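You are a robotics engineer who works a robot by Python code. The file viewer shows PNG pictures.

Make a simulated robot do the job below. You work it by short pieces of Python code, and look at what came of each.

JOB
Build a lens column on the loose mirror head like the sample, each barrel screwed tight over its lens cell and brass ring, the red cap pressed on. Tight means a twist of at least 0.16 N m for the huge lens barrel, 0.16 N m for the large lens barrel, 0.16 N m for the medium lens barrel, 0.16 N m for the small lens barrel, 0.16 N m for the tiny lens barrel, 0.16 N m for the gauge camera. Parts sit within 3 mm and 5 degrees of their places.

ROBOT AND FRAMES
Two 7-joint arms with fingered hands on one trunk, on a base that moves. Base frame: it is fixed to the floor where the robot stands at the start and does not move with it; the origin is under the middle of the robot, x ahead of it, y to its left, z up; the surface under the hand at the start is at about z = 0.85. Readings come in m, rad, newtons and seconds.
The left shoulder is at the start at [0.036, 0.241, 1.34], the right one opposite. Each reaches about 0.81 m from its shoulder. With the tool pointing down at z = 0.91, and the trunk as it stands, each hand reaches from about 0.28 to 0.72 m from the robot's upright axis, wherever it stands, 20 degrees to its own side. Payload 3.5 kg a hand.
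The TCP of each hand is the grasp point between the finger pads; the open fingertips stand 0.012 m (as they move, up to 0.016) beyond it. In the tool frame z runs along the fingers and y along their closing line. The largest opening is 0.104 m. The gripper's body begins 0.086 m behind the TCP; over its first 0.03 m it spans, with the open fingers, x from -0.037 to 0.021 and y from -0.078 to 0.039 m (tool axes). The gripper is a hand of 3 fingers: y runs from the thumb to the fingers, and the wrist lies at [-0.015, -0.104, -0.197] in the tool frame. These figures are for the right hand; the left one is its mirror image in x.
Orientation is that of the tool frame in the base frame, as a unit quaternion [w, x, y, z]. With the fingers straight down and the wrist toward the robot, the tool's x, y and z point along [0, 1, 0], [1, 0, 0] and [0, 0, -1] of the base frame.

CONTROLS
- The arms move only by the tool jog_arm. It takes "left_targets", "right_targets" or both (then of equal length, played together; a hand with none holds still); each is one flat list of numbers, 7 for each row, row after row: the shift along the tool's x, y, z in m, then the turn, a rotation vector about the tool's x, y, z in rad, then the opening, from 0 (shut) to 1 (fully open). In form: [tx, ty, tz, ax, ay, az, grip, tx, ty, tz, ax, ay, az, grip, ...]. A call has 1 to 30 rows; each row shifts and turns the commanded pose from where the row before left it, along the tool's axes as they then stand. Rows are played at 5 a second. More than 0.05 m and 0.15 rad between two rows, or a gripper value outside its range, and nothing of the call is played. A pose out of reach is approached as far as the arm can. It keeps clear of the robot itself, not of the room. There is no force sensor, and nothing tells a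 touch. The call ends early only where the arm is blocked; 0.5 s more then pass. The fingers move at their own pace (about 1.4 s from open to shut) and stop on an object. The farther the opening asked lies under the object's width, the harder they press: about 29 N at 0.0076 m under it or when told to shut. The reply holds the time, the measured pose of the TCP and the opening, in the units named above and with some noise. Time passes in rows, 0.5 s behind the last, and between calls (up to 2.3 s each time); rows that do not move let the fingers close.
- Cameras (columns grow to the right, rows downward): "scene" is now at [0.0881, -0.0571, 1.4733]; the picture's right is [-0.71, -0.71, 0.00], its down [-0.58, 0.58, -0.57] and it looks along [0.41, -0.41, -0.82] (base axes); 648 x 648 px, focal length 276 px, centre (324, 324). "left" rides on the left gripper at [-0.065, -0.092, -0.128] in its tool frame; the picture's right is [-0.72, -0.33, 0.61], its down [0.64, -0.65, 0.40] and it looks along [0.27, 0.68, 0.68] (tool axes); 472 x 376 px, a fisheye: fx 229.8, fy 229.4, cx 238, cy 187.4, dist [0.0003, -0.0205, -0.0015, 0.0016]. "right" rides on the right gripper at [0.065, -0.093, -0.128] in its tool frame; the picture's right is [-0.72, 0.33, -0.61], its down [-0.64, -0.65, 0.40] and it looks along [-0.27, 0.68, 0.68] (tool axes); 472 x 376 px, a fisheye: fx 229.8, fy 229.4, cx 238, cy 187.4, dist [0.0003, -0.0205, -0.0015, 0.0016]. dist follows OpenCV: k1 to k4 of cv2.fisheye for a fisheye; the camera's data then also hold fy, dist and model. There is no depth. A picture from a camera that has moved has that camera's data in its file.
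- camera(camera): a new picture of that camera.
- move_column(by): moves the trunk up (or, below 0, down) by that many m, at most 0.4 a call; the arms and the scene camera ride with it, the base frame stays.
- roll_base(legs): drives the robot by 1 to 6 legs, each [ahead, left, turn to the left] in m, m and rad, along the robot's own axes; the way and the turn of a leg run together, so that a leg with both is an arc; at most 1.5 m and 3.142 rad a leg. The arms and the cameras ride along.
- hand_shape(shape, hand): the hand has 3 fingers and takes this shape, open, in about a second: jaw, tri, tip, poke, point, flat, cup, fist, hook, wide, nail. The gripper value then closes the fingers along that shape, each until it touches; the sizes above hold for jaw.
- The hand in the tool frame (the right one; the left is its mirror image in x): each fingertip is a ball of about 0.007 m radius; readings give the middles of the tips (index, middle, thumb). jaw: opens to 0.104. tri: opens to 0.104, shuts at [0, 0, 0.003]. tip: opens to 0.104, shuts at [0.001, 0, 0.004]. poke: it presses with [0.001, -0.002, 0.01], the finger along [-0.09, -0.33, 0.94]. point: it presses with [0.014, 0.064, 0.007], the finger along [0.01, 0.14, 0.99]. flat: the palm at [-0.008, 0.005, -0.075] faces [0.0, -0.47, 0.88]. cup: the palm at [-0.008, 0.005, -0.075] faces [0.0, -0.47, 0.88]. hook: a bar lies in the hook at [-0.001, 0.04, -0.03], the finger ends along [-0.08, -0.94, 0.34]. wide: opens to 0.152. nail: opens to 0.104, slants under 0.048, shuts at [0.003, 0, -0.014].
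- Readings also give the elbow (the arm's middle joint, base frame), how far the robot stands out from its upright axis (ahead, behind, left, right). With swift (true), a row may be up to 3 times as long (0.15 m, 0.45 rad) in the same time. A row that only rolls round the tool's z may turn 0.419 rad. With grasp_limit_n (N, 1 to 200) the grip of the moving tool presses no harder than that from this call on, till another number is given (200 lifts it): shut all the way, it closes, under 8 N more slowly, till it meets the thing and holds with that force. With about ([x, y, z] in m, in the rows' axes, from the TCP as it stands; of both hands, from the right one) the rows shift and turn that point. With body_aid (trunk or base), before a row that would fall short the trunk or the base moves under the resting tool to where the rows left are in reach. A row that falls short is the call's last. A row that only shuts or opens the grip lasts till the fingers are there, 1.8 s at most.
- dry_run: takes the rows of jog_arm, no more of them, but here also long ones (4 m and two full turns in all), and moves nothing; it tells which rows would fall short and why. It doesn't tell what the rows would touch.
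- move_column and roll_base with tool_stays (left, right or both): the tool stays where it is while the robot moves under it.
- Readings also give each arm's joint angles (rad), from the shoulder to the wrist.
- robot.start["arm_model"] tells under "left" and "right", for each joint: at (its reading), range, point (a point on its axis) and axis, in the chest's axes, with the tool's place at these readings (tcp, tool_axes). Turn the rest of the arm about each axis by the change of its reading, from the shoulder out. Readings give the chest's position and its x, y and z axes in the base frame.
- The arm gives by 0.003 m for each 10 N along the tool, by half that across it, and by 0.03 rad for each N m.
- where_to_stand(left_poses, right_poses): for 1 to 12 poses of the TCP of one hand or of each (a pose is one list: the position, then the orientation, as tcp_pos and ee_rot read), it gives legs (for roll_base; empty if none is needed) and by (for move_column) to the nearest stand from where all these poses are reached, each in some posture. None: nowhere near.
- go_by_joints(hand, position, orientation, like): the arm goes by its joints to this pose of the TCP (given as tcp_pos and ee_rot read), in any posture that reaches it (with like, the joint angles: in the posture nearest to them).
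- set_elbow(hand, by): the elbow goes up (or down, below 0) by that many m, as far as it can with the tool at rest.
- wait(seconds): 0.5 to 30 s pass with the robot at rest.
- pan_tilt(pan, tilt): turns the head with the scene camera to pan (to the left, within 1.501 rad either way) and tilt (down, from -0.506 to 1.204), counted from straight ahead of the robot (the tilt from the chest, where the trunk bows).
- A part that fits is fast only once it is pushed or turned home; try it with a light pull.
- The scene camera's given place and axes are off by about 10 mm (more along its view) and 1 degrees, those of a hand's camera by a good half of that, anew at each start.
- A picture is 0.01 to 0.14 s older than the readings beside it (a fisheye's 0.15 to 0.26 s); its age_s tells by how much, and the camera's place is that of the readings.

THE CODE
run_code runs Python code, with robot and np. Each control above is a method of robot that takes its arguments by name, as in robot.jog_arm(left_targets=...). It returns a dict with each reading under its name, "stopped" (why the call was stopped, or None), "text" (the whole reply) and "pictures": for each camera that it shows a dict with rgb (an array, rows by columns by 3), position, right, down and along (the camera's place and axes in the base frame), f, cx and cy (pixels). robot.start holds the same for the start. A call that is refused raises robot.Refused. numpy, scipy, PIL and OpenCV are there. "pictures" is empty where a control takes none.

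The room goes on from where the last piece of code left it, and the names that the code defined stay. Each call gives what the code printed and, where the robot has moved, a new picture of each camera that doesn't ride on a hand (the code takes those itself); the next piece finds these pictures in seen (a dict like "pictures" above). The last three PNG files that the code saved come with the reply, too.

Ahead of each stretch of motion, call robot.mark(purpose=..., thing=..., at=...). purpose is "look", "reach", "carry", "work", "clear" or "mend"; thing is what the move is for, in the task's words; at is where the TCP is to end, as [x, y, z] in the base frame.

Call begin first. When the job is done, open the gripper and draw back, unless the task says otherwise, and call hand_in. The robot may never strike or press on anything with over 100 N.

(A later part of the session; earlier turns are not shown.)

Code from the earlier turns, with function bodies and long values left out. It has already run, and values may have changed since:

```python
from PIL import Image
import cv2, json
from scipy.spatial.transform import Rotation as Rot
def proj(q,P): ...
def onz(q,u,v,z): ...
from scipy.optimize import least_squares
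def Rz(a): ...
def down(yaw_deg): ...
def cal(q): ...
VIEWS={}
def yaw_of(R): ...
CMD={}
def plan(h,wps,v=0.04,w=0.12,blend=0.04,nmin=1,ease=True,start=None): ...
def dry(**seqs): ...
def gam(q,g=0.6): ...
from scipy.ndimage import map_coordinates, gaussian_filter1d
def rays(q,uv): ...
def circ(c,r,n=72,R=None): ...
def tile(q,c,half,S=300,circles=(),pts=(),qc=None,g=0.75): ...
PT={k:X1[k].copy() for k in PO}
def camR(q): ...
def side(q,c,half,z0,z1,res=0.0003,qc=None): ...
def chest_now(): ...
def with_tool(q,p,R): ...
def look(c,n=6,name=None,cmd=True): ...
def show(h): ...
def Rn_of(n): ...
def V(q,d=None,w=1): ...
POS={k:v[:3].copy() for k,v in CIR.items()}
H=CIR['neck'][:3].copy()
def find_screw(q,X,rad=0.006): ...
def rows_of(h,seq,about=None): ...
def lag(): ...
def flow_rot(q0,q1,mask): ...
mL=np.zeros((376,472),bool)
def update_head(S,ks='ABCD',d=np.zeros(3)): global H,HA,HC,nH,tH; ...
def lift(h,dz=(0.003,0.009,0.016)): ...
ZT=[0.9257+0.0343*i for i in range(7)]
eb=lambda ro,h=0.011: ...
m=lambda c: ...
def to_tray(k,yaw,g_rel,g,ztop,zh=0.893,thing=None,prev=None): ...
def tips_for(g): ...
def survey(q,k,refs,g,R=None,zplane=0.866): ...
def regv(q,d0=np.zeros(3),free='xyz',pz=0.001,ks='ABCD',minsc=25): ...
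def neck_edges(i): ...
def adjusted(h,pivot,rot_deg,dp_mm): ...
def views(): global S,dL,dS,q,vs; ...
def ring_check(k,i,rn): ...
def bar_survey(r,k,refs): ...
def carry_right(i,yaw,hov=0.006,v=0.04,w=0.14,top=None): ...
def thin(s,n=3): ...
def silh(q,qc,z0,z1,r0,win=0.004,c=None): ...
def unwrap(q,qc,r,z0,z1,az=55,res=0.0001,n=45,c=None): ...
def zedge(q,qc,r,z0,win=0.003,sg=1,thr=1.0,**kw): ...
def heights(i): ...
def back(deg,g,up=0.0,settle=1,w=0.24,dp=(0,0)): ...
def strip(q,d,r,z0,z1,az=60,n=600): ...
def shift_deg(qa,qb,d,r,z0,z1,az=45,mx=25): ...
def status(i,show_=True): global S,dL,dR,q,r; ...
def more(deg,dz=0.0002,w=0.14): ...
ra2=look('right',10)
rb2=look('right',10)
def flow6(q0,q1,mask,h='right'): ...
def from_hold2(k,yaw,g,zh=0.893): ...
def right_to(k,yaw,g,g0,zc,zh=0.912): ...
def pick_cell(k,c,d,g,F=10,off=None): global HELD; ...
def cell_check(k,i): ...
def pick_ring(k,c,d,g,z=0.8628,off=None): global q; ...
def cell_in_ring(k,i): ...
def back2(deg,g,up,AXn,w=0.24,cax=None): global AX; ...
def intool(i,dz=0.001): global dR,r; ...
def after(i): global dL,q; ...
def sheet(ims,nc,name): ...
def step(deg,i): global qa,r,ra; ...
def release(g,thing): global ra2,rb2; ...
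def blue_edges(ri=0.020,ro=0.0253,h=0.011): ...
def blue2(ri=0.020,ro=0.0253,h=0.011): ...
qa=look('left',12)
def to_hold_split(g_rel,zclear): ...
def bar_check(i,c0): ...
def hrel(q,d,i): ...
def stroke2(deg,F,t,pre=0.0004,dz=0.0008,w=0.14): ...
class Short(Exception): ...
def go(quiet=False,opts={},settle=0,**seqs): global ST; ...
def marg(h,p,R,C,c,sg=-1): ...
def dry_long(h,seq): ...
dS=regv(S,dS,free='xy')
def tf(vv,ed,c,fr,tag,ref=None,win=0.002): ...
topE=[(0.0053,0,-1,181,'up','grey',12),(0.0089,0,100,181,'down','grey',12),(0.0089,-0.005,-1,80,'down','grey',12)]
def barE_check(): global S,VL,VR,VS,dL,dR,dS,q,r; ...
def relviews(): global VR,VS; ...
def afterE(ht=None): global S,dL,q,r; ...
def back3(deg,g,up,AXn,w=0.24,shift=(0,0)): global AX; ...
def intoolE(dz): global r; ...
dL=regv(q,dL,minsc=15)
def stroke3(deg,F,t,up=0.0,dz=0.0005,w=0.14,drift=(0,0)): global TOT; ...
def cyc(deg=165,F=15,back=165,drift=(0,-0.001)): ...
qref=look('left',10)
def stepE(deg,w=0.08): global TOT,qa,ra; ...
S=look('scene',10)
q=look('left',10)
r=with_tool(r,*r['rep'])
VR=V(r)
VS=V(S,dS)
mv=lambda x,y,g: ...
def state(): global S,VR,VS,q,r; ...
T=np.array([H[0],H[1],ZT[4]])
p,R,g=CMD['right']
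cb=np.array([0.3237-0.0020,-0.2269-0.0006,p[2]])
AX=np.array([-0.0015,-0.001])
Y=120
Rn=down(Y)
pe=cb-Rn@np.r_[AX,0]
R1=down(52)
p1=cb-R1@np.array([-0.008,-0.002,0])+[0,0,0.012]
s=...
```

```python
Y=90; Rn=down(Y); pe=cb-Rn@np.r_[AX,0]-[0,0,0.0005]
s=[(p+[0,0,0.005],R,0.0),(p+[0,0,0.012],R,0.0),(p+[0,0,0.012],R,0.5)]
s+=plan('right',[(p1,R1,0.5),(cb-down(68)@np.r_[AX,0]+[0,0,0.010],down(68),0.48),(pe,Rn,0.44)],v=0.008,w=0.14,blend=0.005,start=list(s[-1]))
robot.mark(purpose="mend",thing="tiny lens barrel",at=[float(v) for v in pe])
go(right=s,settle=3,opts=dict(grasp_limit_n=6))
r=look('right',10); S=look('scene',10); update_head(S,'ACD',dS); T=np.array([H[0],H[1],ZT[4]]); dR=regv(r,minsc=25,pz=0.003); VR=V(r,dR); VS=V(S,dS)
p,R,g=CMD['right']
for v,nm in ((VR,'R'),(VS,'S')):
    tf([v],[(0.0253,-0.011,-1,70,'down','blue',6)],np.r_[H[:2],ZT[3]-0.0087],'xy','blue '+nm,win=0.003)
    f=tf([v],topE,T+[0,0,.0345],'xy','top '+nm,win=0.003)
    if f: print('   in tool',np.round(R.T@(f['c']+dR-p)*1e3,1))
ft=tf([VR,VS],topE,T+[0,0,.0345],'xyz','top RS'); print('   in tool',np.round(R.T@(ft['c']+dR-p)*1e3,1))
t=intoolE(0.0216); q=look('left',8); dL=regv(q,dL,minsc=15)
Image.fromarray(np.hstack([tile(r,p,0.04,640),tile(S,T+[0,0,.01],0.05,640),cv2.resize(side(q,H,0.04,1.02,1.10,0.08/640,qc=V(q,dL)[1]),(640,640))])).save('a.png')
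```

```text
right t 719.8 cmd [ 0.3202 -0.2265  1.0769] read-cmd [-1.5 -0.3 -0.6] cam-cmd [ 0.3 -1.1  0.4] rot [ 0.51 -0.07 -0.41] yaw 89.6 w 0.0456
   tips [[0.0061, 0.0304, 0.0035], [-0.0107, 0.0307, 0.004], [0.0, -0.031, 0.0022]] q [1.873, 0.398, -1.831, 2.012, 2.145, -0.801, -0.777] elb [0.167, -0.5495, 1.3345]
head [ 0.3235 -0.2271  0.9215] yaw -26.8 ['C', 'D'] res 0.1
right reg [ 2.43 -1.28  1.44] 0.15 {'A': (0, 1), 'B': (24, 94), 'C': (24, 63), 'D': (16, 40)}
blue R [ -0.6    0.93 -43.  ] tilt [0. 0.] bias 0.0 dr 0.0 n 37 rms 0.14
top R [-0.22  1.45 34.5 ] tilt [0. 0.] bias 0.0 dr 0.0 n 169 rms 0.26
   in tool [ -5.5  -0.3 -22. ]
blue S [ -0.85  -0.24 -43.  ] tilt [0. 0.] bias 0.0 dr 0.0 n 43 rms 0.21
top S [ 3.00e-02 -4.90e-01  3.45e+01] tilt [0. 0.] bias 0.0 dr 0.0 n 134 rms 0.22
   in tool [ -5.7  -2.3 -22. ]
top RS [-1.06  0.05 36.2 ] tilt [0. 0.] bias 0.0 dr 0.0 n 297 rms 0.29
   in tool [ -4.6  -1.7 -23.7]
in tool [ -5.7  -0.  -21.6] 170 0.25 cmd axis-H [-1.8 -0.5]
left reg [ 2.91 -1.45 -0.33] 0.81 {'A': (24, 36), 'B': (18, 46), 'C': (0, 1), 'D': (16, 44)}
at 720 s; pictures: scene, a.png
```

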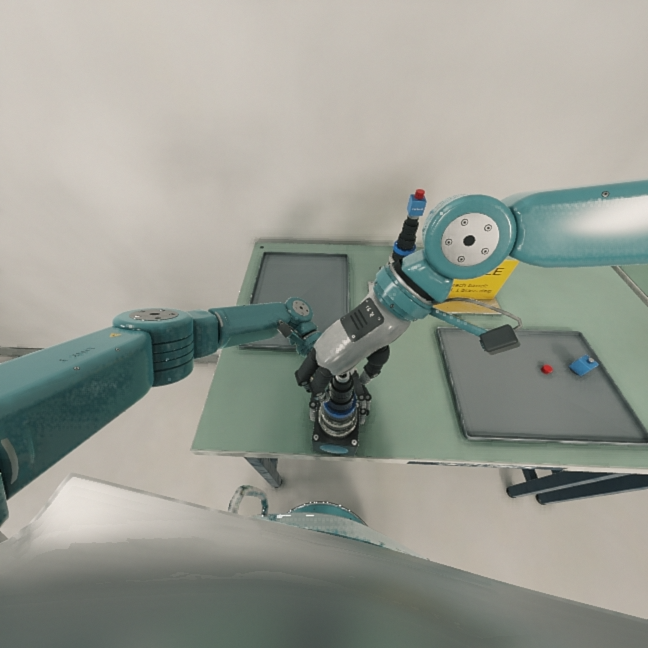

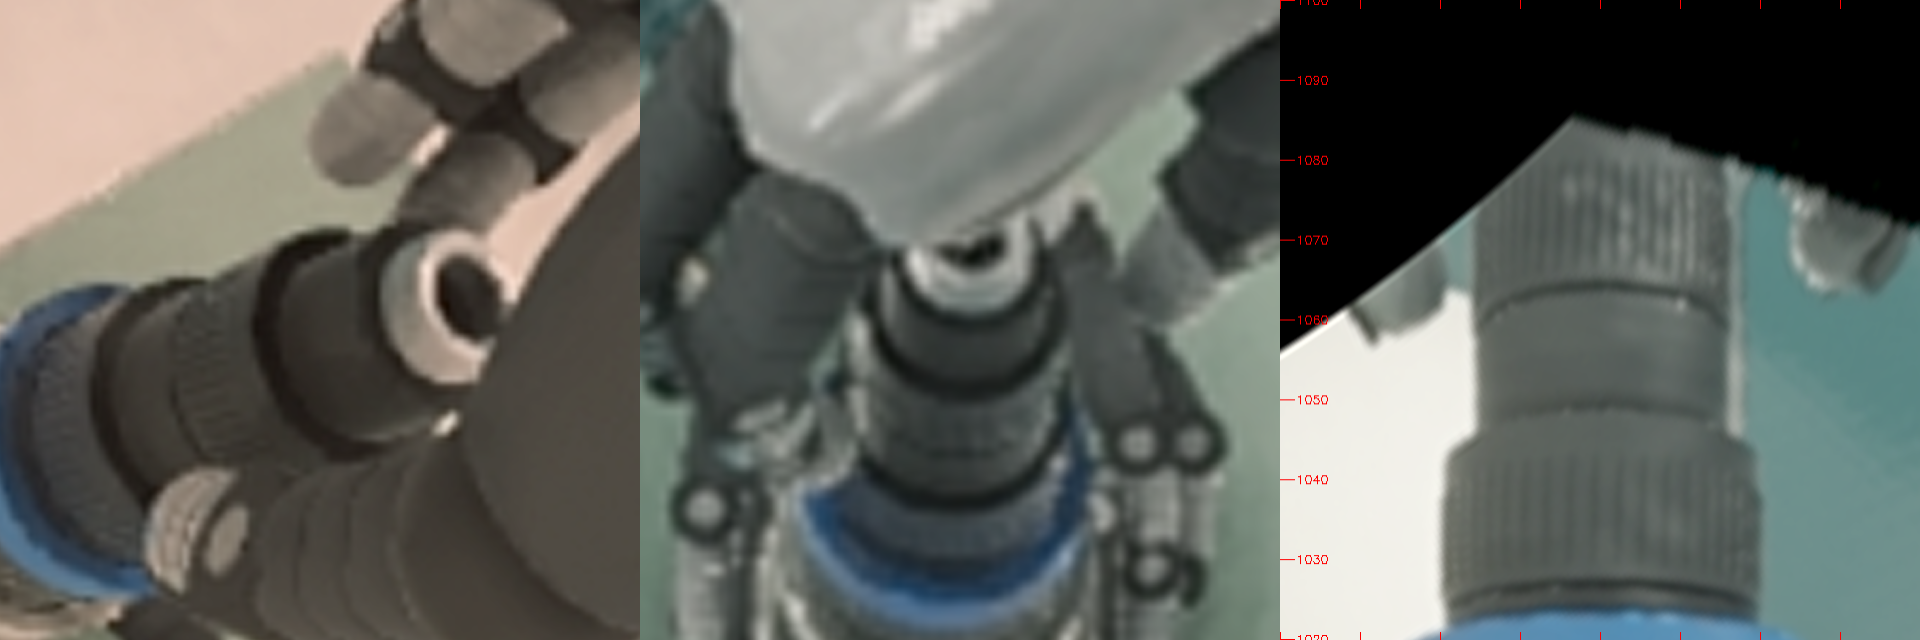

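```python
p,R,g=CMD['right']; p=p+R@np.array([-0.0038,0.0002,0])
go(right=[(p,R,g)],settle=3); t=intoolE(0.0225); AX=np.array([-0.0015,-0.001])
Image.fromarray(np.hstack([tile(r,p,0.04,640),cv2.resize(gam(r)['rgb'],(803,640))])).save('a.png')
```

```text
right t 720.6 cmd [ 0.324  -0.2263  1.0769] read-cmd [-1.3 -1.6 -0.6] cam-cmd [-0.5 -2.2 -0.7] rot [ 0.51 -0.05 -0.54] yaw 89.5 w 0.0456
   tips [[0.0061, 0.0304, 0.0035], [-0.0107, 0.0307, 0.004], [0.0, -0.031, 0.0022]] q [1.868, 0.391, -1.827, 1.995, 2.15, -0.81, -0.785] elb [0.1698, -0.5492, 1.3335]
in tool [ -1.5  -0.5 -22.5] 187 0.29 cmd axis-H [ 2.  -0.3]
at 721 s; pictures: scene, a.png
```

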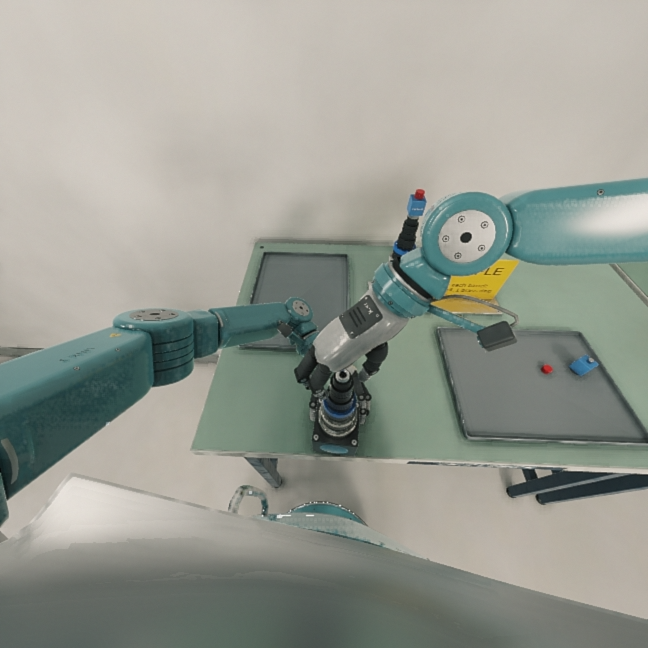

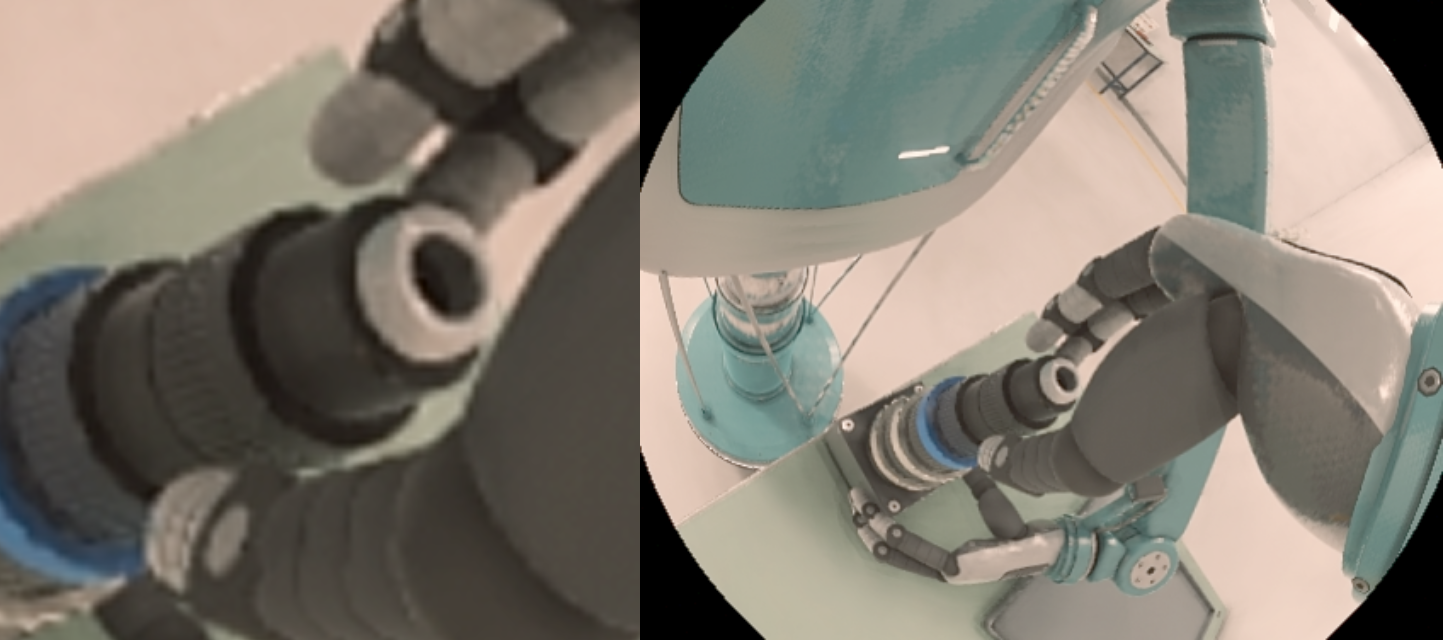

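```python
p,R,g=CMD['right']; HB=np.array([-0.0015,-0.001,-0.0225])
robot.mark(purpose="work",thing="tiny lens barrel",at=[float(v) for v in p])
go(right=[(p,R,0.0)],opts=dict(grasp_limit_n=20),settle=1); qref=look('left',10); afterE()
stepE(10,w=0.05)
```

```text
right t 722.1 cmd [ 0.324  -0.2263  1.0769] read-cmd [-1.7 -1.3 -0.7] cam-cmd [-0.9 -2.  -0.8] rot [ 0.53 -0.02 -0.51] yaw 89.5 w 0.0241
   tips [[0.0058, 0.0192, 0.004], [-0.011, 0.0183, 0.0046], [0.0, -0.0201, 0.0035]] q [1.868, 0.391, -1.827, 1.995, 2.15, -0.81, -0.785] elb [0.1698, -0.5492, 1.3335]
left reg [ 3.05 -1.12 -0.35] 0.75 {'A': (24, 34), 'B': (17, 53), 'C': (0, 1), 'D': (15, 45)}
left turn (array([-0.013, -0.023, -0.008]), 41, 43)
barrel in hand [ -2.2  -1.  -22.5] 175 0.37
skirt (np.float64(-0.55), np.float64(16.7)) foot (nan, 0, 0)
right t 724.0 cmd [ 0.3242 -0.2261  1.0769] read-cmd [-1.7  0.2 -0.8] cam-cmd [-1.3 -1.   0. ] rot [ 0.54 -0.11  0.02] yaw 80.0 w 0.0216
   tips [[0.0067, 0.018, 0.0052], [-0.011, 0.0183, 0.0046], [-0.001, -0.0202, 0.0031]] q [1.93, 0.412, -1.888, 2.07, 2.058, -0.679, -0.564] elb [0.1609, -0.5532, 1.3479]
total 1130
left reg [ 3.27 -1.04 -0.3 ] 0.95 {'A': (24, 36), 'B': (16, 55), 'C': (0, 1), 'D': (16, 47)}
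left turn (array([ 0.024, -0.025, -0.142]), 31, 43)
barrel in hand [ -2.7  -0.6 -22.5] 175 0.3
skirt (np.float64(-0.38), np.float64(16.62)) foot (np.float64(1.058075), 4, np.float64(0.08))
at 724 s; pictures: scene, a.png
```

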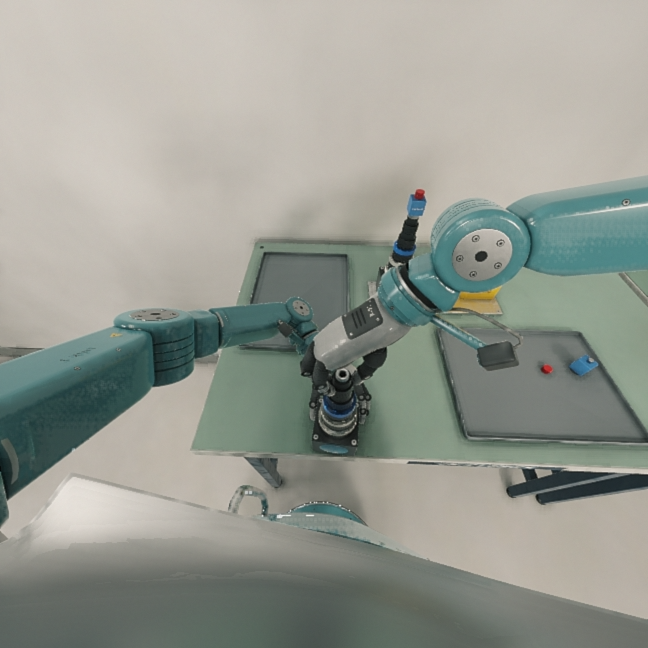

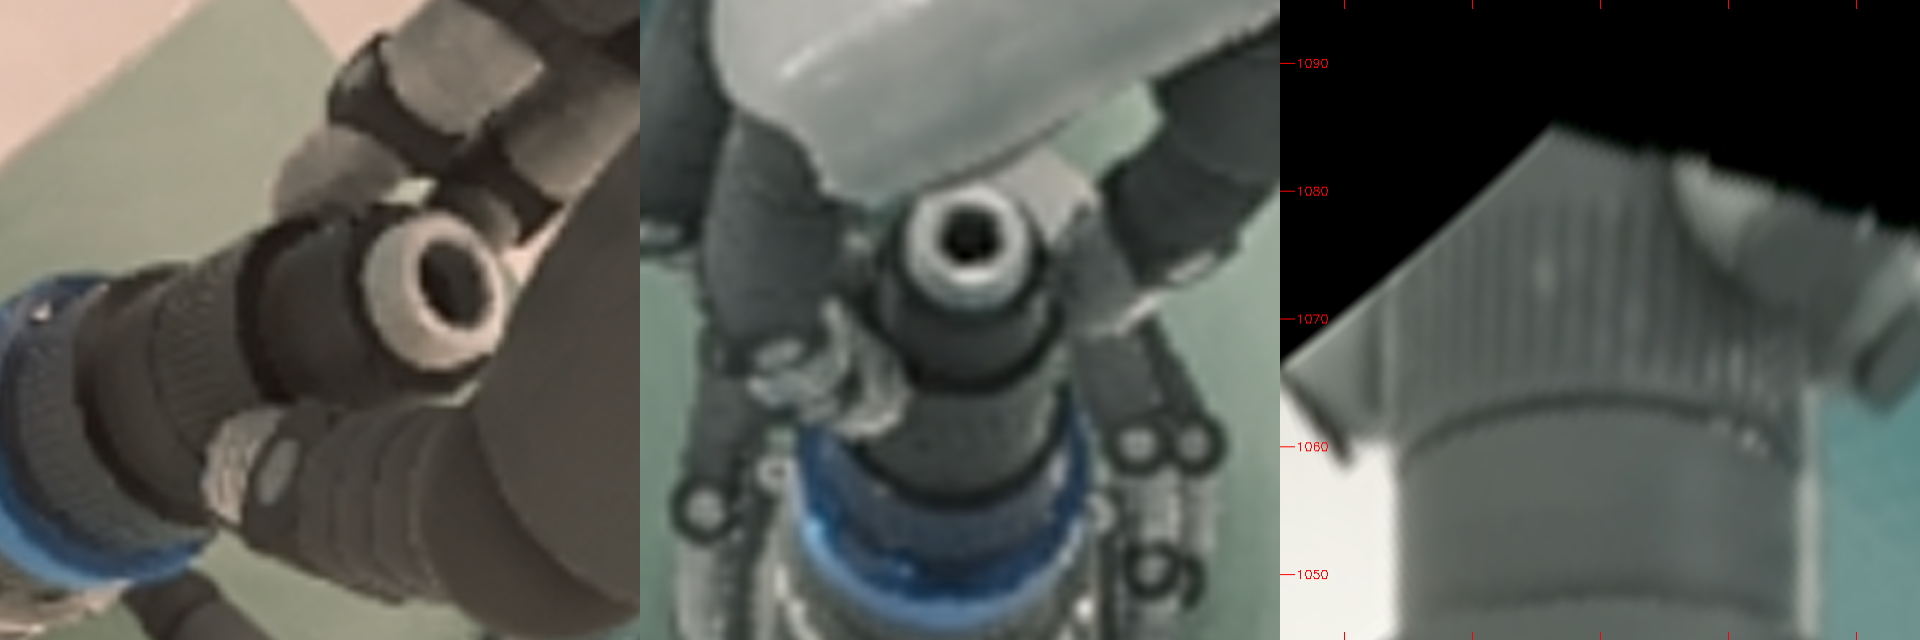

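```python
stepE(6,w=0.05)
release(0.44,"tiny lens barrel"); show('right')
```

```text
right t 725.6 cmd [ 0.3244 -0.2259  1.0769] read-cmd [-2.4  0.3 -0.7] cam-cmd [-2.6 -1.  -0. ] rot [ 0.44 -0.07  0.04] yaw 74.0 w 0.0219
   tips [[0.0062, 0.0171, 0.0041], [-0.0108, 0.0195, 0.0043], [-0.0001, -0.0191, 0.0031]] q [2.012, 0.407, -1.96, 2.122, 2.004, -0.574, -0.401] elb [0.1577, -0.5483, 1.367]
total 1136
left reg [ 3.61 -1.2  -0.23] 0.96 {'A': (19, 45), 'B': (16, 53), 'C': (0, 1), 'D': (16, 47)}
left turn (array([ 0.071,  0.043, -0.179]), 34, 43)
barrel in hand [ -4.8  -0.9 -22.5] 164 0.27
skirt (np.float64(-0.83), np.float64(16.08)) foot (np.float64(1.057189285714286), 28, np.float64(0.1))
right t 727.3 cmd [ 0.3244 -0.2259  1.0769] read-cmd [ 0.6 -1.6 -1. ] cam-cmd [-0.4 -2.7  0.2] rot [ 0.33 -0.17 -0.25] yaw 73.8 w 0.0457
   tips [[0.0055, 0.0295, 0.0036], [-0.011, 0.0299, 0.0041], [0.0005, -0.0307, 0.0025]] q [2.014, 0.405, -1.962, 2.119, 2.004, -0.572, -0.4] elb [0.157, -0.5494, 1.373]
left (array([-0.073, -0.04 ,  0.03 ]), 38, 43)
right t 727.3 cmd [ 0.3244 -0.2259  1.0769] read-cmd [ 0.6 -1.6 -1. ] cam-cmd [-0.4 -2.7  0.2] rot [ 0.33 -0.17 -0.25] yaw 73.8 w 0.0457
   tips [[0.0055, 0.0295, 0.0036], [-0.011, 0.0299, 0.0041], [0.0005, -0.0307, 0.0025]] q [2.014, 0.405, -1.962, 2.119, 2.004, -0.572, -0.4] elb [0.157, -0.5494, 1.373]
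at 727 s; pictures: scene, a.png
```

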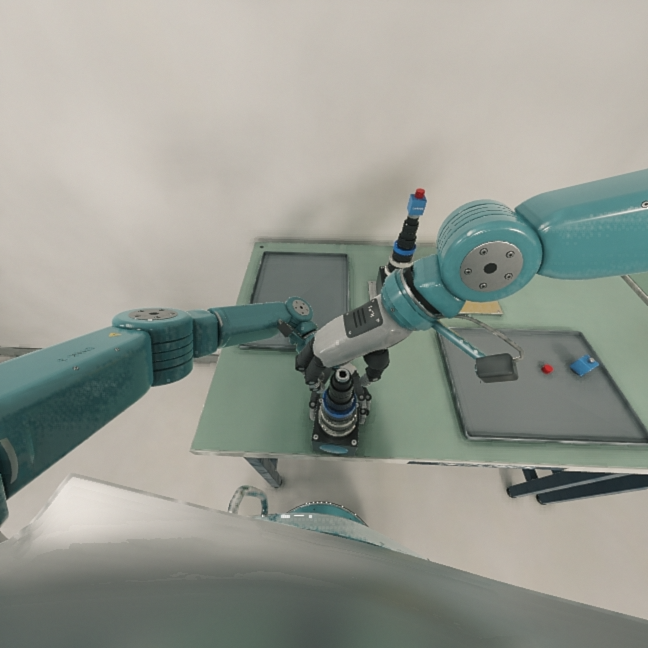

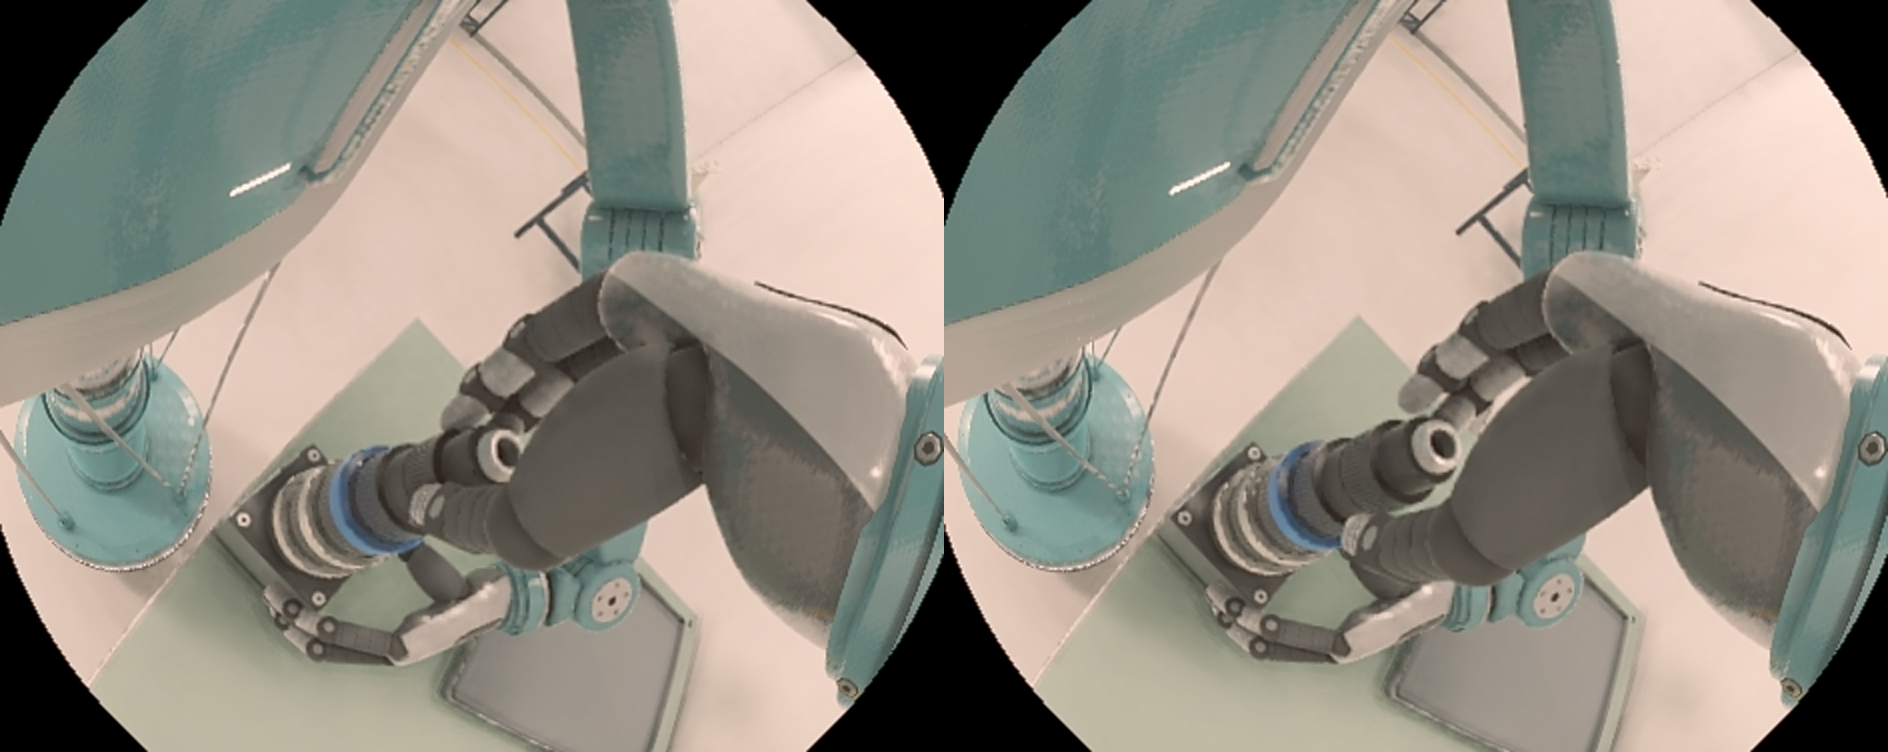

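```python
m=np.zeros((376,472),np.uint8)
def poly(m,pts): cv2.fillPoly(m,[(np.array(pts)/2).astype(np.int32)],1)
poly(m,[(470,0),(560,0),(575,165),(575,265),(500,250),(440,60)])
poly(m,[(380,300),(440,300),(450,360),(330,420),(300,410)])
poly(m,[(430,680),(470,650),(640,635),(660,560),(720,600),(700,750),(440,750)])
poly(m,[(90,690),(200,560),(215,575),(120,700)])
poly(m,[(700,130),(850,40),(870,70),(715,200)])
x=flow6(ra2,rb2,m); print('twist',-x[2]/0.03)
m2=np.zeros_like(m); poly(m2,[(470,0),(560,0),(575,165),(575,265),(500,250),(440,60)]); print(flow_rot(ra2,rb2,m2))
print(flow_rot(qref,q,mL))
```

```text
turn [-0.04 -0.07 -0.49] +-0.02 shift [ 0.8 -1.2  0.4] 18 / 29
twist 0.2826551365825459
(array([ 0.009,  0.096, -0.587]), 9, 11)
(array([ 0.071,  0.043, -0.179]), 34, 43)
at 727 s; pictures: none, as the robot has not moved
```

```python
p,R,g=CMD['right']; ax=np.array([H[0]+0.002,H[1],1.117]); AXc=np.array([-0.002,0.0,0])
def at_yaw(y,z=1.117,g=0.5): Rr=down(y); return (np.r_[ax[:2],z]-Rr@AXc,Rr,g)
for hi,lo in [(215,35),(220,40),(225,45),(210,30),(230,25)]:
    seq=[at_yaw(74)]+[at_yaw(y) for y in np.linspace(74,hi,9)[1:]]+[at_yaw(y) for y in np.linspace(hi,lo,19)[1:]]
    print(hi,lo,robot.dry_run(right_targets=rows_of('right',seq))['text'].split('\nright fingertips')[0][:400])
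C,c=chest_now()
for z in (1.117,):
    print(' '.join('%d:%.2f'%(y,marg('right',*at_yaw(y,z)[:2],C,c)[0]) for y in range(20,241,10)))
print(robot.start['arm_model']['right'] if False else [j['range'] for j in robot.start['arm_model']['right']['joints']] if 'joints' in robot.start['arm_model']['right'] else robot.start['arm_model']['right'].keys())
```

```text
215 35 every row is in reach
220 40 every row is in reach
225 45 every row is in reach
210 30 every row is in reach
230 25 every row is in reach
20:0.11 30:0.14 40:0.18 50:0.23 60:0.30 70:0.37 80:0.44 90:0.52 100:0.60 110:0.68 120:0.61 130:0.54 140:0.48 150:0.44 160:0.37 170:0.33 180:0.28 190:0.23 200:0.16 210:0.12 220:0.08 230:0.06 240:0.05
dict_keys(['at', 'range', 'point', 'axis', 'slides', 'tcp', 'tool_axes'])
at 727 s; pictures: scene
```

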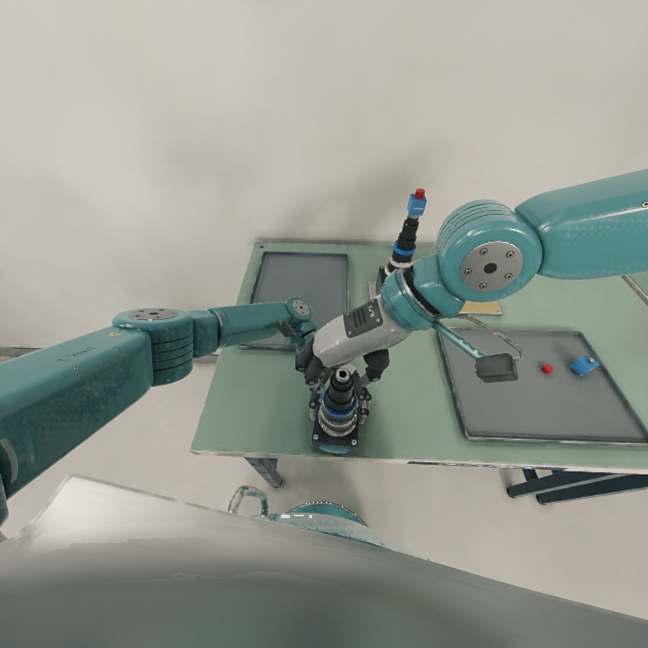

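```python
r0=VIEWS['R_barE']; qc0=cal(r0)
def untile(q,c,half,S_,pts,qc=None):
    qc=qc or cal(q); u=proj(qc,c); hp=half/np.linalg.norm(np.asarray(c)-qc['position'])*qc['f']; s=S_/(2*hp); return (np.array(pts,float)+.5-S_/2)/s+u
uv=untile(r0,POS['cam']-[0,0,0.02],0.04,800,[(472,230),(657,425),(478,632),(280,445),(322,217),(148,398),(525,443)])
def corners(c,yaw,wx,wy,h,n=(0,0)):
    Rr=Rn_of(np.array([n[0],n[1],1.])/np.linalg.norm([n[0],n[1],1.]))@Rz(np.radians(yaw)) if any(n) else Rz(np.radians(yaw))
    return np.array([c+Rr@np.array([sx*wx/2,sy*wy/2,-k*h]) for k in (0,1) for sx,sy in ((1,1),(1,-1),(-1,-1),(-1,1))])
for u in uv[:4]: print(np.round(onz(qc0,*u,0.893),4))
for u in uv[4:6]: print('bot',np.round(onz(qc0,*u,0.8557),4))
def res(x):
    Cn=corners(np.array([x[0],x[1],x[2]]),x[3],x[4],x[5],x[2]-0.8557); P=np.r_[Cn[[1,2,3,0,5,4]],[[x[0],x[1],x[6]]]]; return (proj(qc0,P)-uv).ravel()
s_=least_squares(res,[0.261,-0.797,0.893,3,0.028,0.028,0.9026],x_scale=[1e-3,1e-3,1e-3,1,1e-3,1e-3,1e-3]); print(s_.x,np.round(s_.fun,1))
```

```text
[ 0.2735 -0.8092  0.893 ]
[ 0.245  -0.8122  0.893 ]
[ 0.2425 -0.7841  0.893 ]
[ 0.2698 -0.7816  0.893 ]
bot [ 0.2712 -0.8116  0.8557]
bot [ 0.2674 -0.7828  0.8557]
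[ 0.25490719 -0.79887846  0.88734707  6.35657954  0.02899544  0.02907017
  0.89554828] [ 0.3  0.3 -0.2 -0.5  0.5 -0.1 -0.5 -0.2  0.3  0.2 -0.2 -0.3 -0.1  0.5]
at 727 s; pictures: none, as the robot has not moved
```

```python
POS['cam']=np.array([0.2549,-0.7989,0.8873])
s=right_to('cam',6.4,0.44,0.44,1.122,zh=0.915); print(len(s)); dry_long('right',s) if len(s)>29 else dry(right=s)
print(np.round([np.r_[x[0],yaw_of(x[1])] for x in s[::2]],3))
```

```text
22
22 rows: every row is in reach
[[ 0.324 -0.226  1.095 74.003]
 [ 0.32  -0.263  1.124 66.127]
 [ 0.312 -0.325  1.119 55.086]
 [ 0.305 -0.387  1.097 48.639]
 [ 0.297 -0.45   1.074 42.192]
 [ 0.289 -0.512  1.052 35.744]
 [ 0.282 -0.575  1.029 29.297]
 [ 0.274 -0.637  1.007 22.849]
 [ 0.267 -0.7    0.985 16.402]
 [ 0.259 -0.762  0.962  9.955]
 [ 0.255 -0.797  0.927  6.4  ]]
at 727 s; pictures: scene
```

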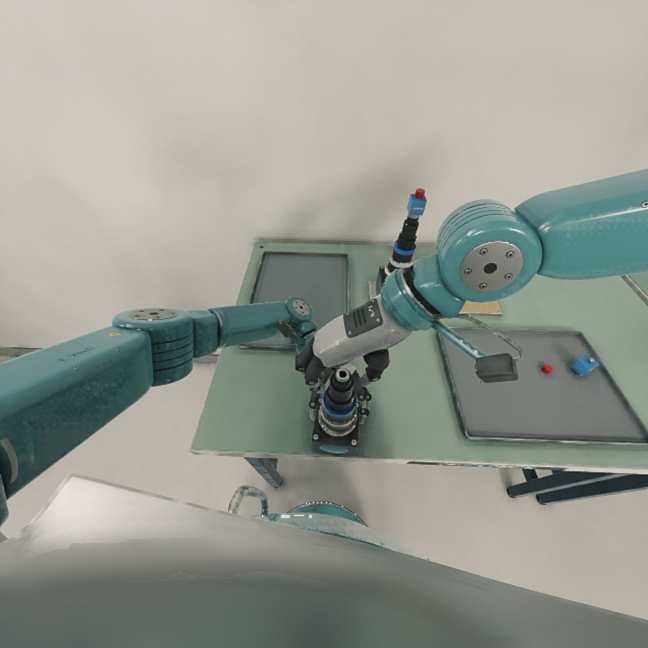

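```python
s=right_to('cam',6.4,0.44,0.44,1.128,zh=0.915)
robot.mark(purpose="reach",thing="gauge camera",at=[0.2549,-0.797,0.874])
go(right=s,settle=3)
r=look('right',12); S=look('scene',12); VIEWS['R_cam']=r; VIEWS['S_E']=S
CE=[(0,1),(1,2),(2,3),(3,0),(4,5),(5,6),(6,7),(7,4),(0,4),(1,5),(2,6),(3,7)]
def wire(Cn,n=10): return np.concatenate([np.linspace(Cn[a],Cn[b],n) for a,b in CE])
Cn=corners(POS['cam'],6.4,0.029,0.029,0.0316)
Image.fromarray(np.hstack([tile(r,POS['cam']-[0,0,0.012],0.04,800,circles=[wire(Cn),circ(POS['cam']+[0,0,.0082],0.005,20)]),cv2.resize(gam(r)['rgb'],(1004,800))])).save('a.png')
```

```text
right t 732.4 cmd [ 0.2547 -0.7969  0.915 ] read-cmd [-2.1  1.1 -3.1] cam-cmd [-2.3 -1.1 -4.6] rot [ 0.06  0.06 -0.25] yaw 6.2 w 0.0457
   tips [[0.0055, 0.0295, 0.0036], [-0.011, 0.0299, 0.0041], [0.0005, -0.0307, 0.0025]] q [1.347, 1.019, -1.775, 0.801, 2.487, -0.836, -1.314] elb [-0.0058, -0.6202, 1.2216]
at 732 s; pictures: scene, a.png
```

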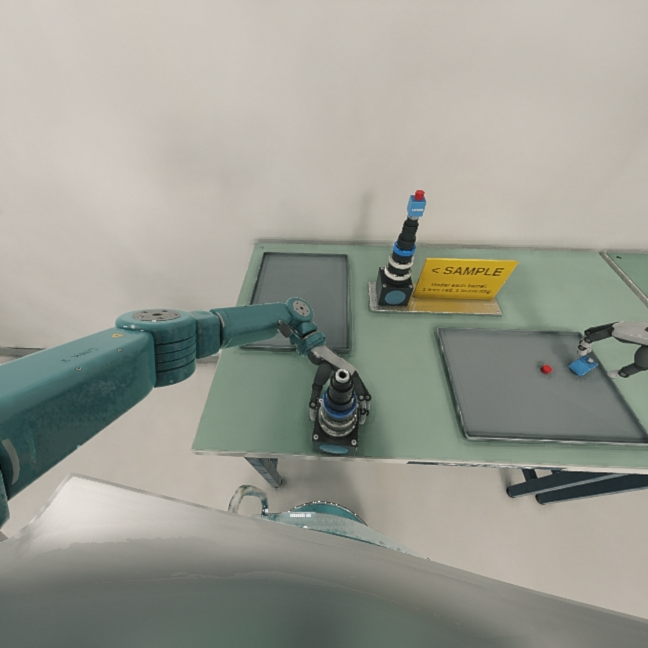

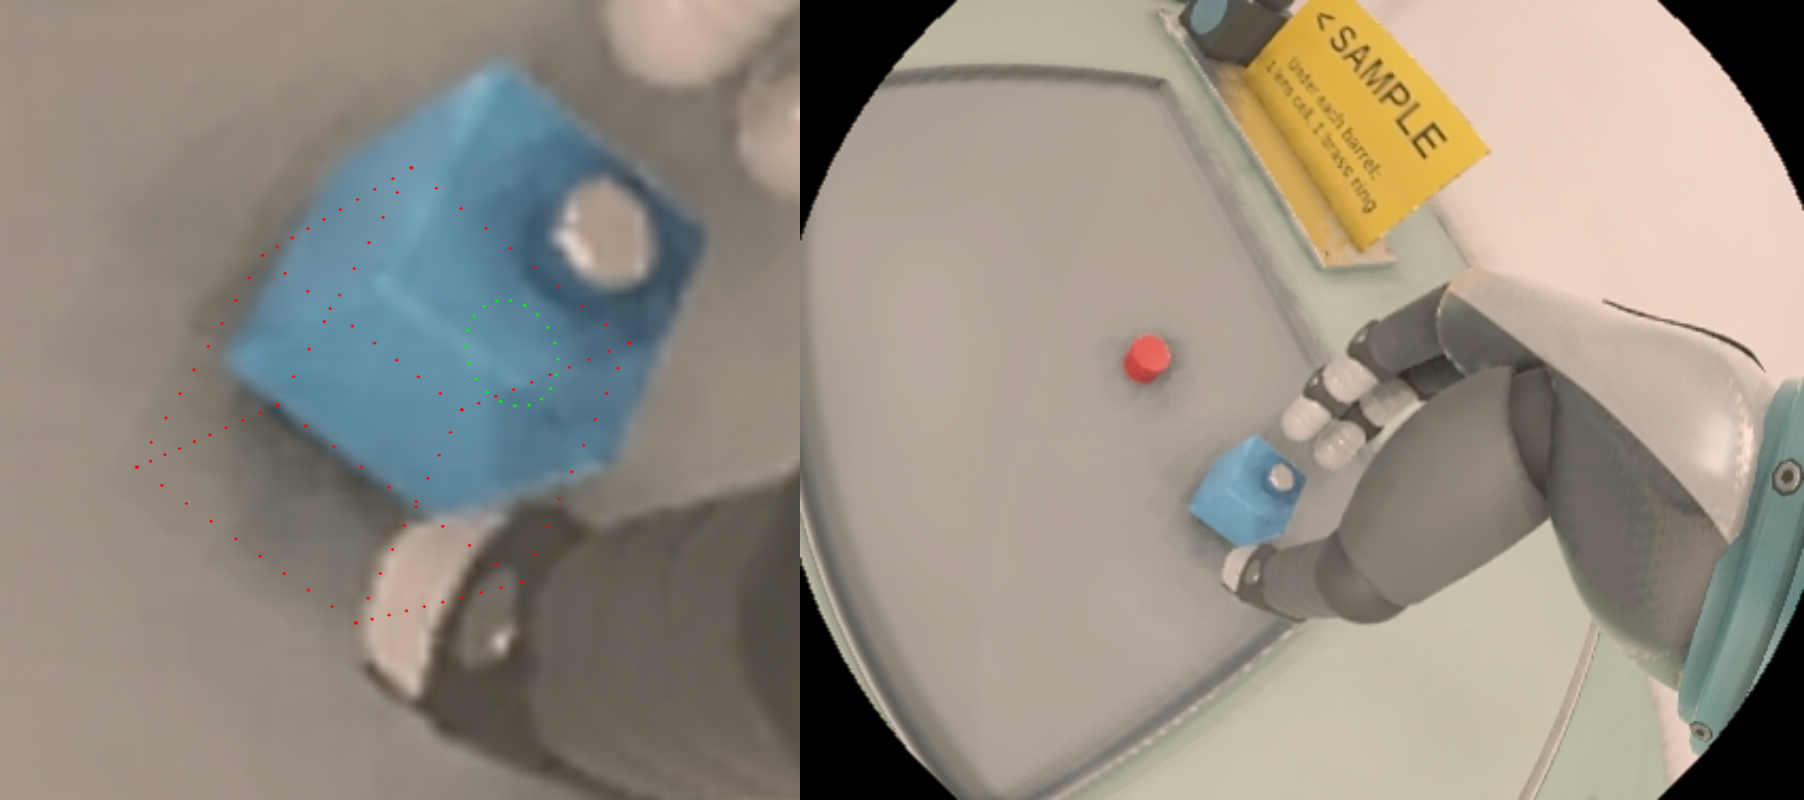

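```python
r1=with_tool(r,*r['rep']); r0r=with_tool(r0,*r0['rep']); qc1=cal(r1); qc0=cal(r0r)
uv1=untile(r,POS['cam']-[0,0,0.012],0.04,800,[(505,58),(710,235),(610,465),(378,280),(343,155),(222,360),(432,520),(607,230)])
# r1: top corners (+x,+y),(+x,-y),(-x,-y),(-x,+y); bottom (+x,+y),(-x,+y),(-x,-y); peg
def res(x):
    Cn=corners(np.array([x[0],x[1],x[2]]),x[3],x[4],x[5],x[7]); pg=[[x[0],x[1],x[6]]]
    return np.r_[(proj(qc0,np.r_[Cn[[1,2,3,0,5,4]],pg])-uv).ravel(),(proj(qc1,np.r_[Cn[[0,1,2,3,4,7,6]],pg]+x[8:11])-uv1).ravel(),x[8:11]/0.002*0.3]
s_=least_squares(res,[0.261,-0.797,0.893,6,0.028,0.028,0.9026,0.03,0,0,0],x_scale=[1e-3,1e-3,1e-3,1,1e-3,1e-3,1e-3,1e-3,1e-3,1e-3,1e-3]); print(np.round(s_.x,4),np.round(s_.fun,1))
x=s_.x; Cn=corners(x[:3],x[3],x[4],x[5],x[7]); c_=x[:3]
sheet([tile(r0r,c_-[0,0,.015],0.04,600,circles=[wire(Cn)]),tile(r1,c_-[0,0,.015],0.04,600,circles=[wire(Cn+x[8:11])]),tile(S,c_-[0,0,.015],0.04,600,circles=[wire(Cn)]),tile(look('left',12),c_-[0,0,.015],0.05,600,circles=[wire(Cn)]),tile(S,[0.61,-0.506,1.125],0.05,600),tile(VIEWS['R40'],c_-[0,0,.015],0.04,600,circles=[wire(Cn)])],3,'a.png')
```

```text
[ 2.600e-01 -7.958e-01  8.953e-01  6.063e+00  2.750e-02  2.740e-02
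  9.033e-01  3.040e-02 -0.000e+00 -8.000e-04  8.000e-04] [ 0.3  0.3 -0.1 -0.2  0.3 -0.1 -0.6 -0.4  0.3  0.3 -0.2 -0.5 -0.   0.6
 -0.4 -0.1  0.2 -0.2  0.2 -0.3 -0.2  0.1 -0.1  0.3 -0.   0.1  0.3 -0.1
 -0.   0.2 -0.  -0.1  0.1]
at 732 s; pictures: a.png
```

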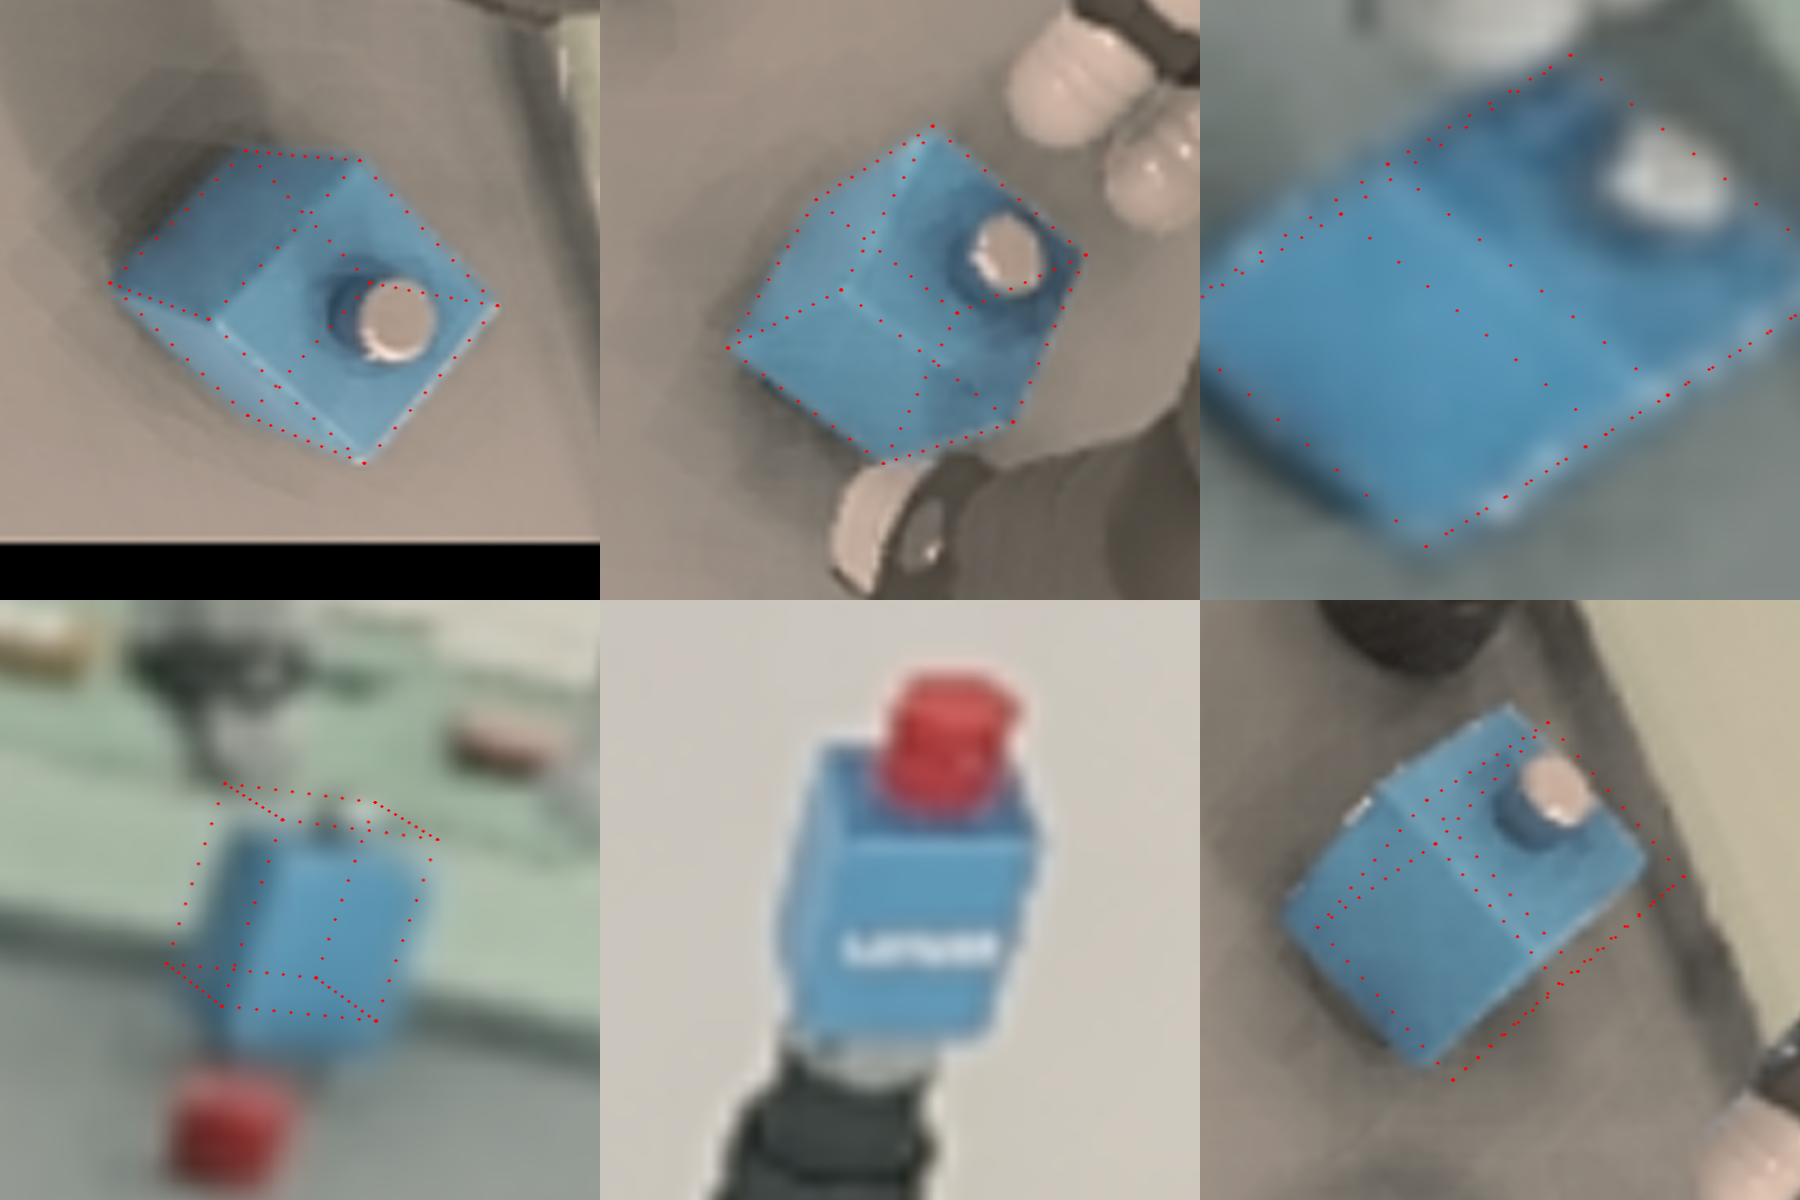

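```python
CAMW,CAMH=0.0275,0.0304; POS['cam']=x[:3].copy(); CAMYAW=x[3]
pr_,Rr_=r['rep']; t=Rr_.T@(x[:3]+x[8:11]-pr_); print('in tool now',t*1e3)
HBc=np.array([-0.0025,-0.0008,-0.012]); p,R,g=CMD['right']; e=p+R@(t-HBc); print(e)
go(right=plan('right',[(e+[0,0,0.018],R,g),(e,R,g)],v=0.009,blend=0.005),settle=3)
def line_pts(q,qc,A,B,ch,win,n=14,thr=3,sgn=0):
    I=q['rgb'].astype(float); I=I[...,2]-I[...,0] if ch=='br' else I.mean(2)
    P=np.linspace(A,B,n+4)[2:-2]; uv=proj(qc,P); d=proj(qc,P+(B-A)*0.02)-uv; d/=np.linalg.norm(d,axis=1)[:,None]; nn=np.stack([-d[:,1],d[:,0]],1)
    U=np.linspace(-win,win,41); G=uv[:,None]+U[None,:,None]*nn[:,None]; v=map_coordinates(I,[G[...,1]-.5,G[...,0]-.5],order=3)
    gr=np.abs(gaussian_filter1d(v,2,axis=1,order=1))/(U[1]-U[0]); j=gr.argmax(1); ok=(gr.max(1)>thr)&(j>1)&(j<39)
    return (uv+U[j][:,None]*nn)[ok]
FACES={'t':(0,1,2,3),'b':(4,5,6,7),'+x':(0,1,5,4),'-y':(1,2,6,5),'-x':(2,3,7,6),'+y':(3,0,4,7)}
def sil_edges(Cn,o):
    c=Cn.mean(0); vis={k:(Cn[list(f)].mean(0)-c)@(o-Cn[list(f)].mean(0))>0 for k,f in FACES.items()}
    return [e for e in CE if sum(vis[k] for k,f in FACES.items() if e[0] in f and e[1] in f)==1]
def cubeP(x):
    Q=Rot.from_rotvec([-x[5],x[4],0]).as_matrix(); c=x[:3]; return c+(corners(np.zeros(3),x[3],CAMW+x[6],CAMW+x[6],CAMH+x[6])+[0,0,x[6]/2])@Q.T
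def cubefit(views,c0,yaw,free='xyw',wins=(4,2.5,1.8),tilt=(0,0),thr=8):
    x=np.r_[c0,yaw,tilt,0.].astype(float); ix=['xyzwabe'.index(k) for k in free]
    for win in wins:
        Cn=cubeP(x); D=[]
        for vi,(q,qc,w) in enumerate(views):
            for a,b in sil_edges(Cn,qc['position']):
                uv=line_pts(q,qc,Cn[a],Cn[b],'br',win,thr=thr)
                if len(uv): D.append((vi,a,b,rays(q,uv)@camR(qc).T,qc,uv))
        def f(y):
            z=x.copy(); z[ix]=y; Cn=cubeP(z); o=[]
            for vi,a,b,d,qc,uv in D:
                n=np.cross(Cn[a]-qc['position'],Cn[b]-qc['position']); o.append(d@n/np.linalg.norm(n)*qc['f'])
            return np.concatenate(o)
        s=least_squares(f,x[ix],loss='cauchy',f_scale=0.35,x_scale=np.array([1e-3,1e-3,1e-3,2,.03,.03,5e-4])[ix]); x[ix]=s.x
    ok=np.abs(s.fun)<0.7; pts=[[] for _ in views]; i=0
    for vi,a,b,d,qc,uv in D: pts[vi]+=list(uv[ok[i:i+len(uv)]]); i+=len(uv)
    return dict(c=x[:3].copy(),yaw=round(x[3],1),tilt=np.degrees(x[4:6]).round(1),e=round(x[6]*1e3,2),n=int(ok.sum()),N=len(ok),rms=np.sqrt(np.mean(s.fun[ok]**2)).round(2),pts=[np.array(p) for p in pts],x=x)
def prc(f,ref,tag): print(tag,np.round((f['c']-ref)*1e3,2),{k:f[k] for k in ('yaw','tilt','e','n','N','rms')})
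r=look('right',10); p,R,g=CMD['right']; c0=p+R@HBc
f=cubefit([V(r)],c0,CAMYAW,'xyw'); prc(f,c0,'xyw'); print('in tool',R.T@(f['c']-p)*1e3)
f2=cubefit([V(r)],f['c'],f['yaw'],'xyzw',wins=(2,1.5)); prc(f2,c0,'xyzw'); print('in tool',R.T@(f2['c']-p)*1e3)
Image.fromarray(np.hstack([tile(r,c0-[0,0,0.012],0.045,800,circles=[wire(cubeP(f['x']))],pts=f['pts'][0]),tile(look('scene'),c0,0.06,800)])).save('a.png')
```

```text
in tool now [ 0.57903438  7.75298687 14.32492634]
[ 0.26283512 -0.7929137   0.88866221]
right t 734.1 cmd [ 0.2629 -0.7929  0.8887] read-cmd [-1.6  0.4 -4.1] cam-cmd [-2.8 -0.9 -2.9] rot [ 0.   0.1 -0.2] yaw 6.2 w 0.0457
   tips [[0.0055, 0.0295, 0.0036], [-0.011, 0.0299, 0.0041], [0.0005, -0.0307, 0.0025]] q [1.239, 0.946, -1.653, 0.693, 2.456, -0.846, -1.351] elb [0.0103, -0.6104, 1.1968]
xyw [-1.33  0.95  0.  ] {'yaw': np.float64(6.5), 'tilt': array([0., 0.]), 'e': np.float64(0.0), 'n': 63, 'N': 67, 'rms': np.float64(0.2)}
in tool [ -1.40953653  -2.0138739  -12.00001243]
xyzw [-1.2   0.89 -0.16] {'yaw': np.float64(6.6), 'tilt': array([0., 0.]), 'e': np.float64(0.0), 'n': 62, 'N': 67, 'rms': np.float64(0.18)}
in tool [ -1.48264309  -1.89639036 -11.83814433]
at 734 s; pictures: scene, a.png
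```

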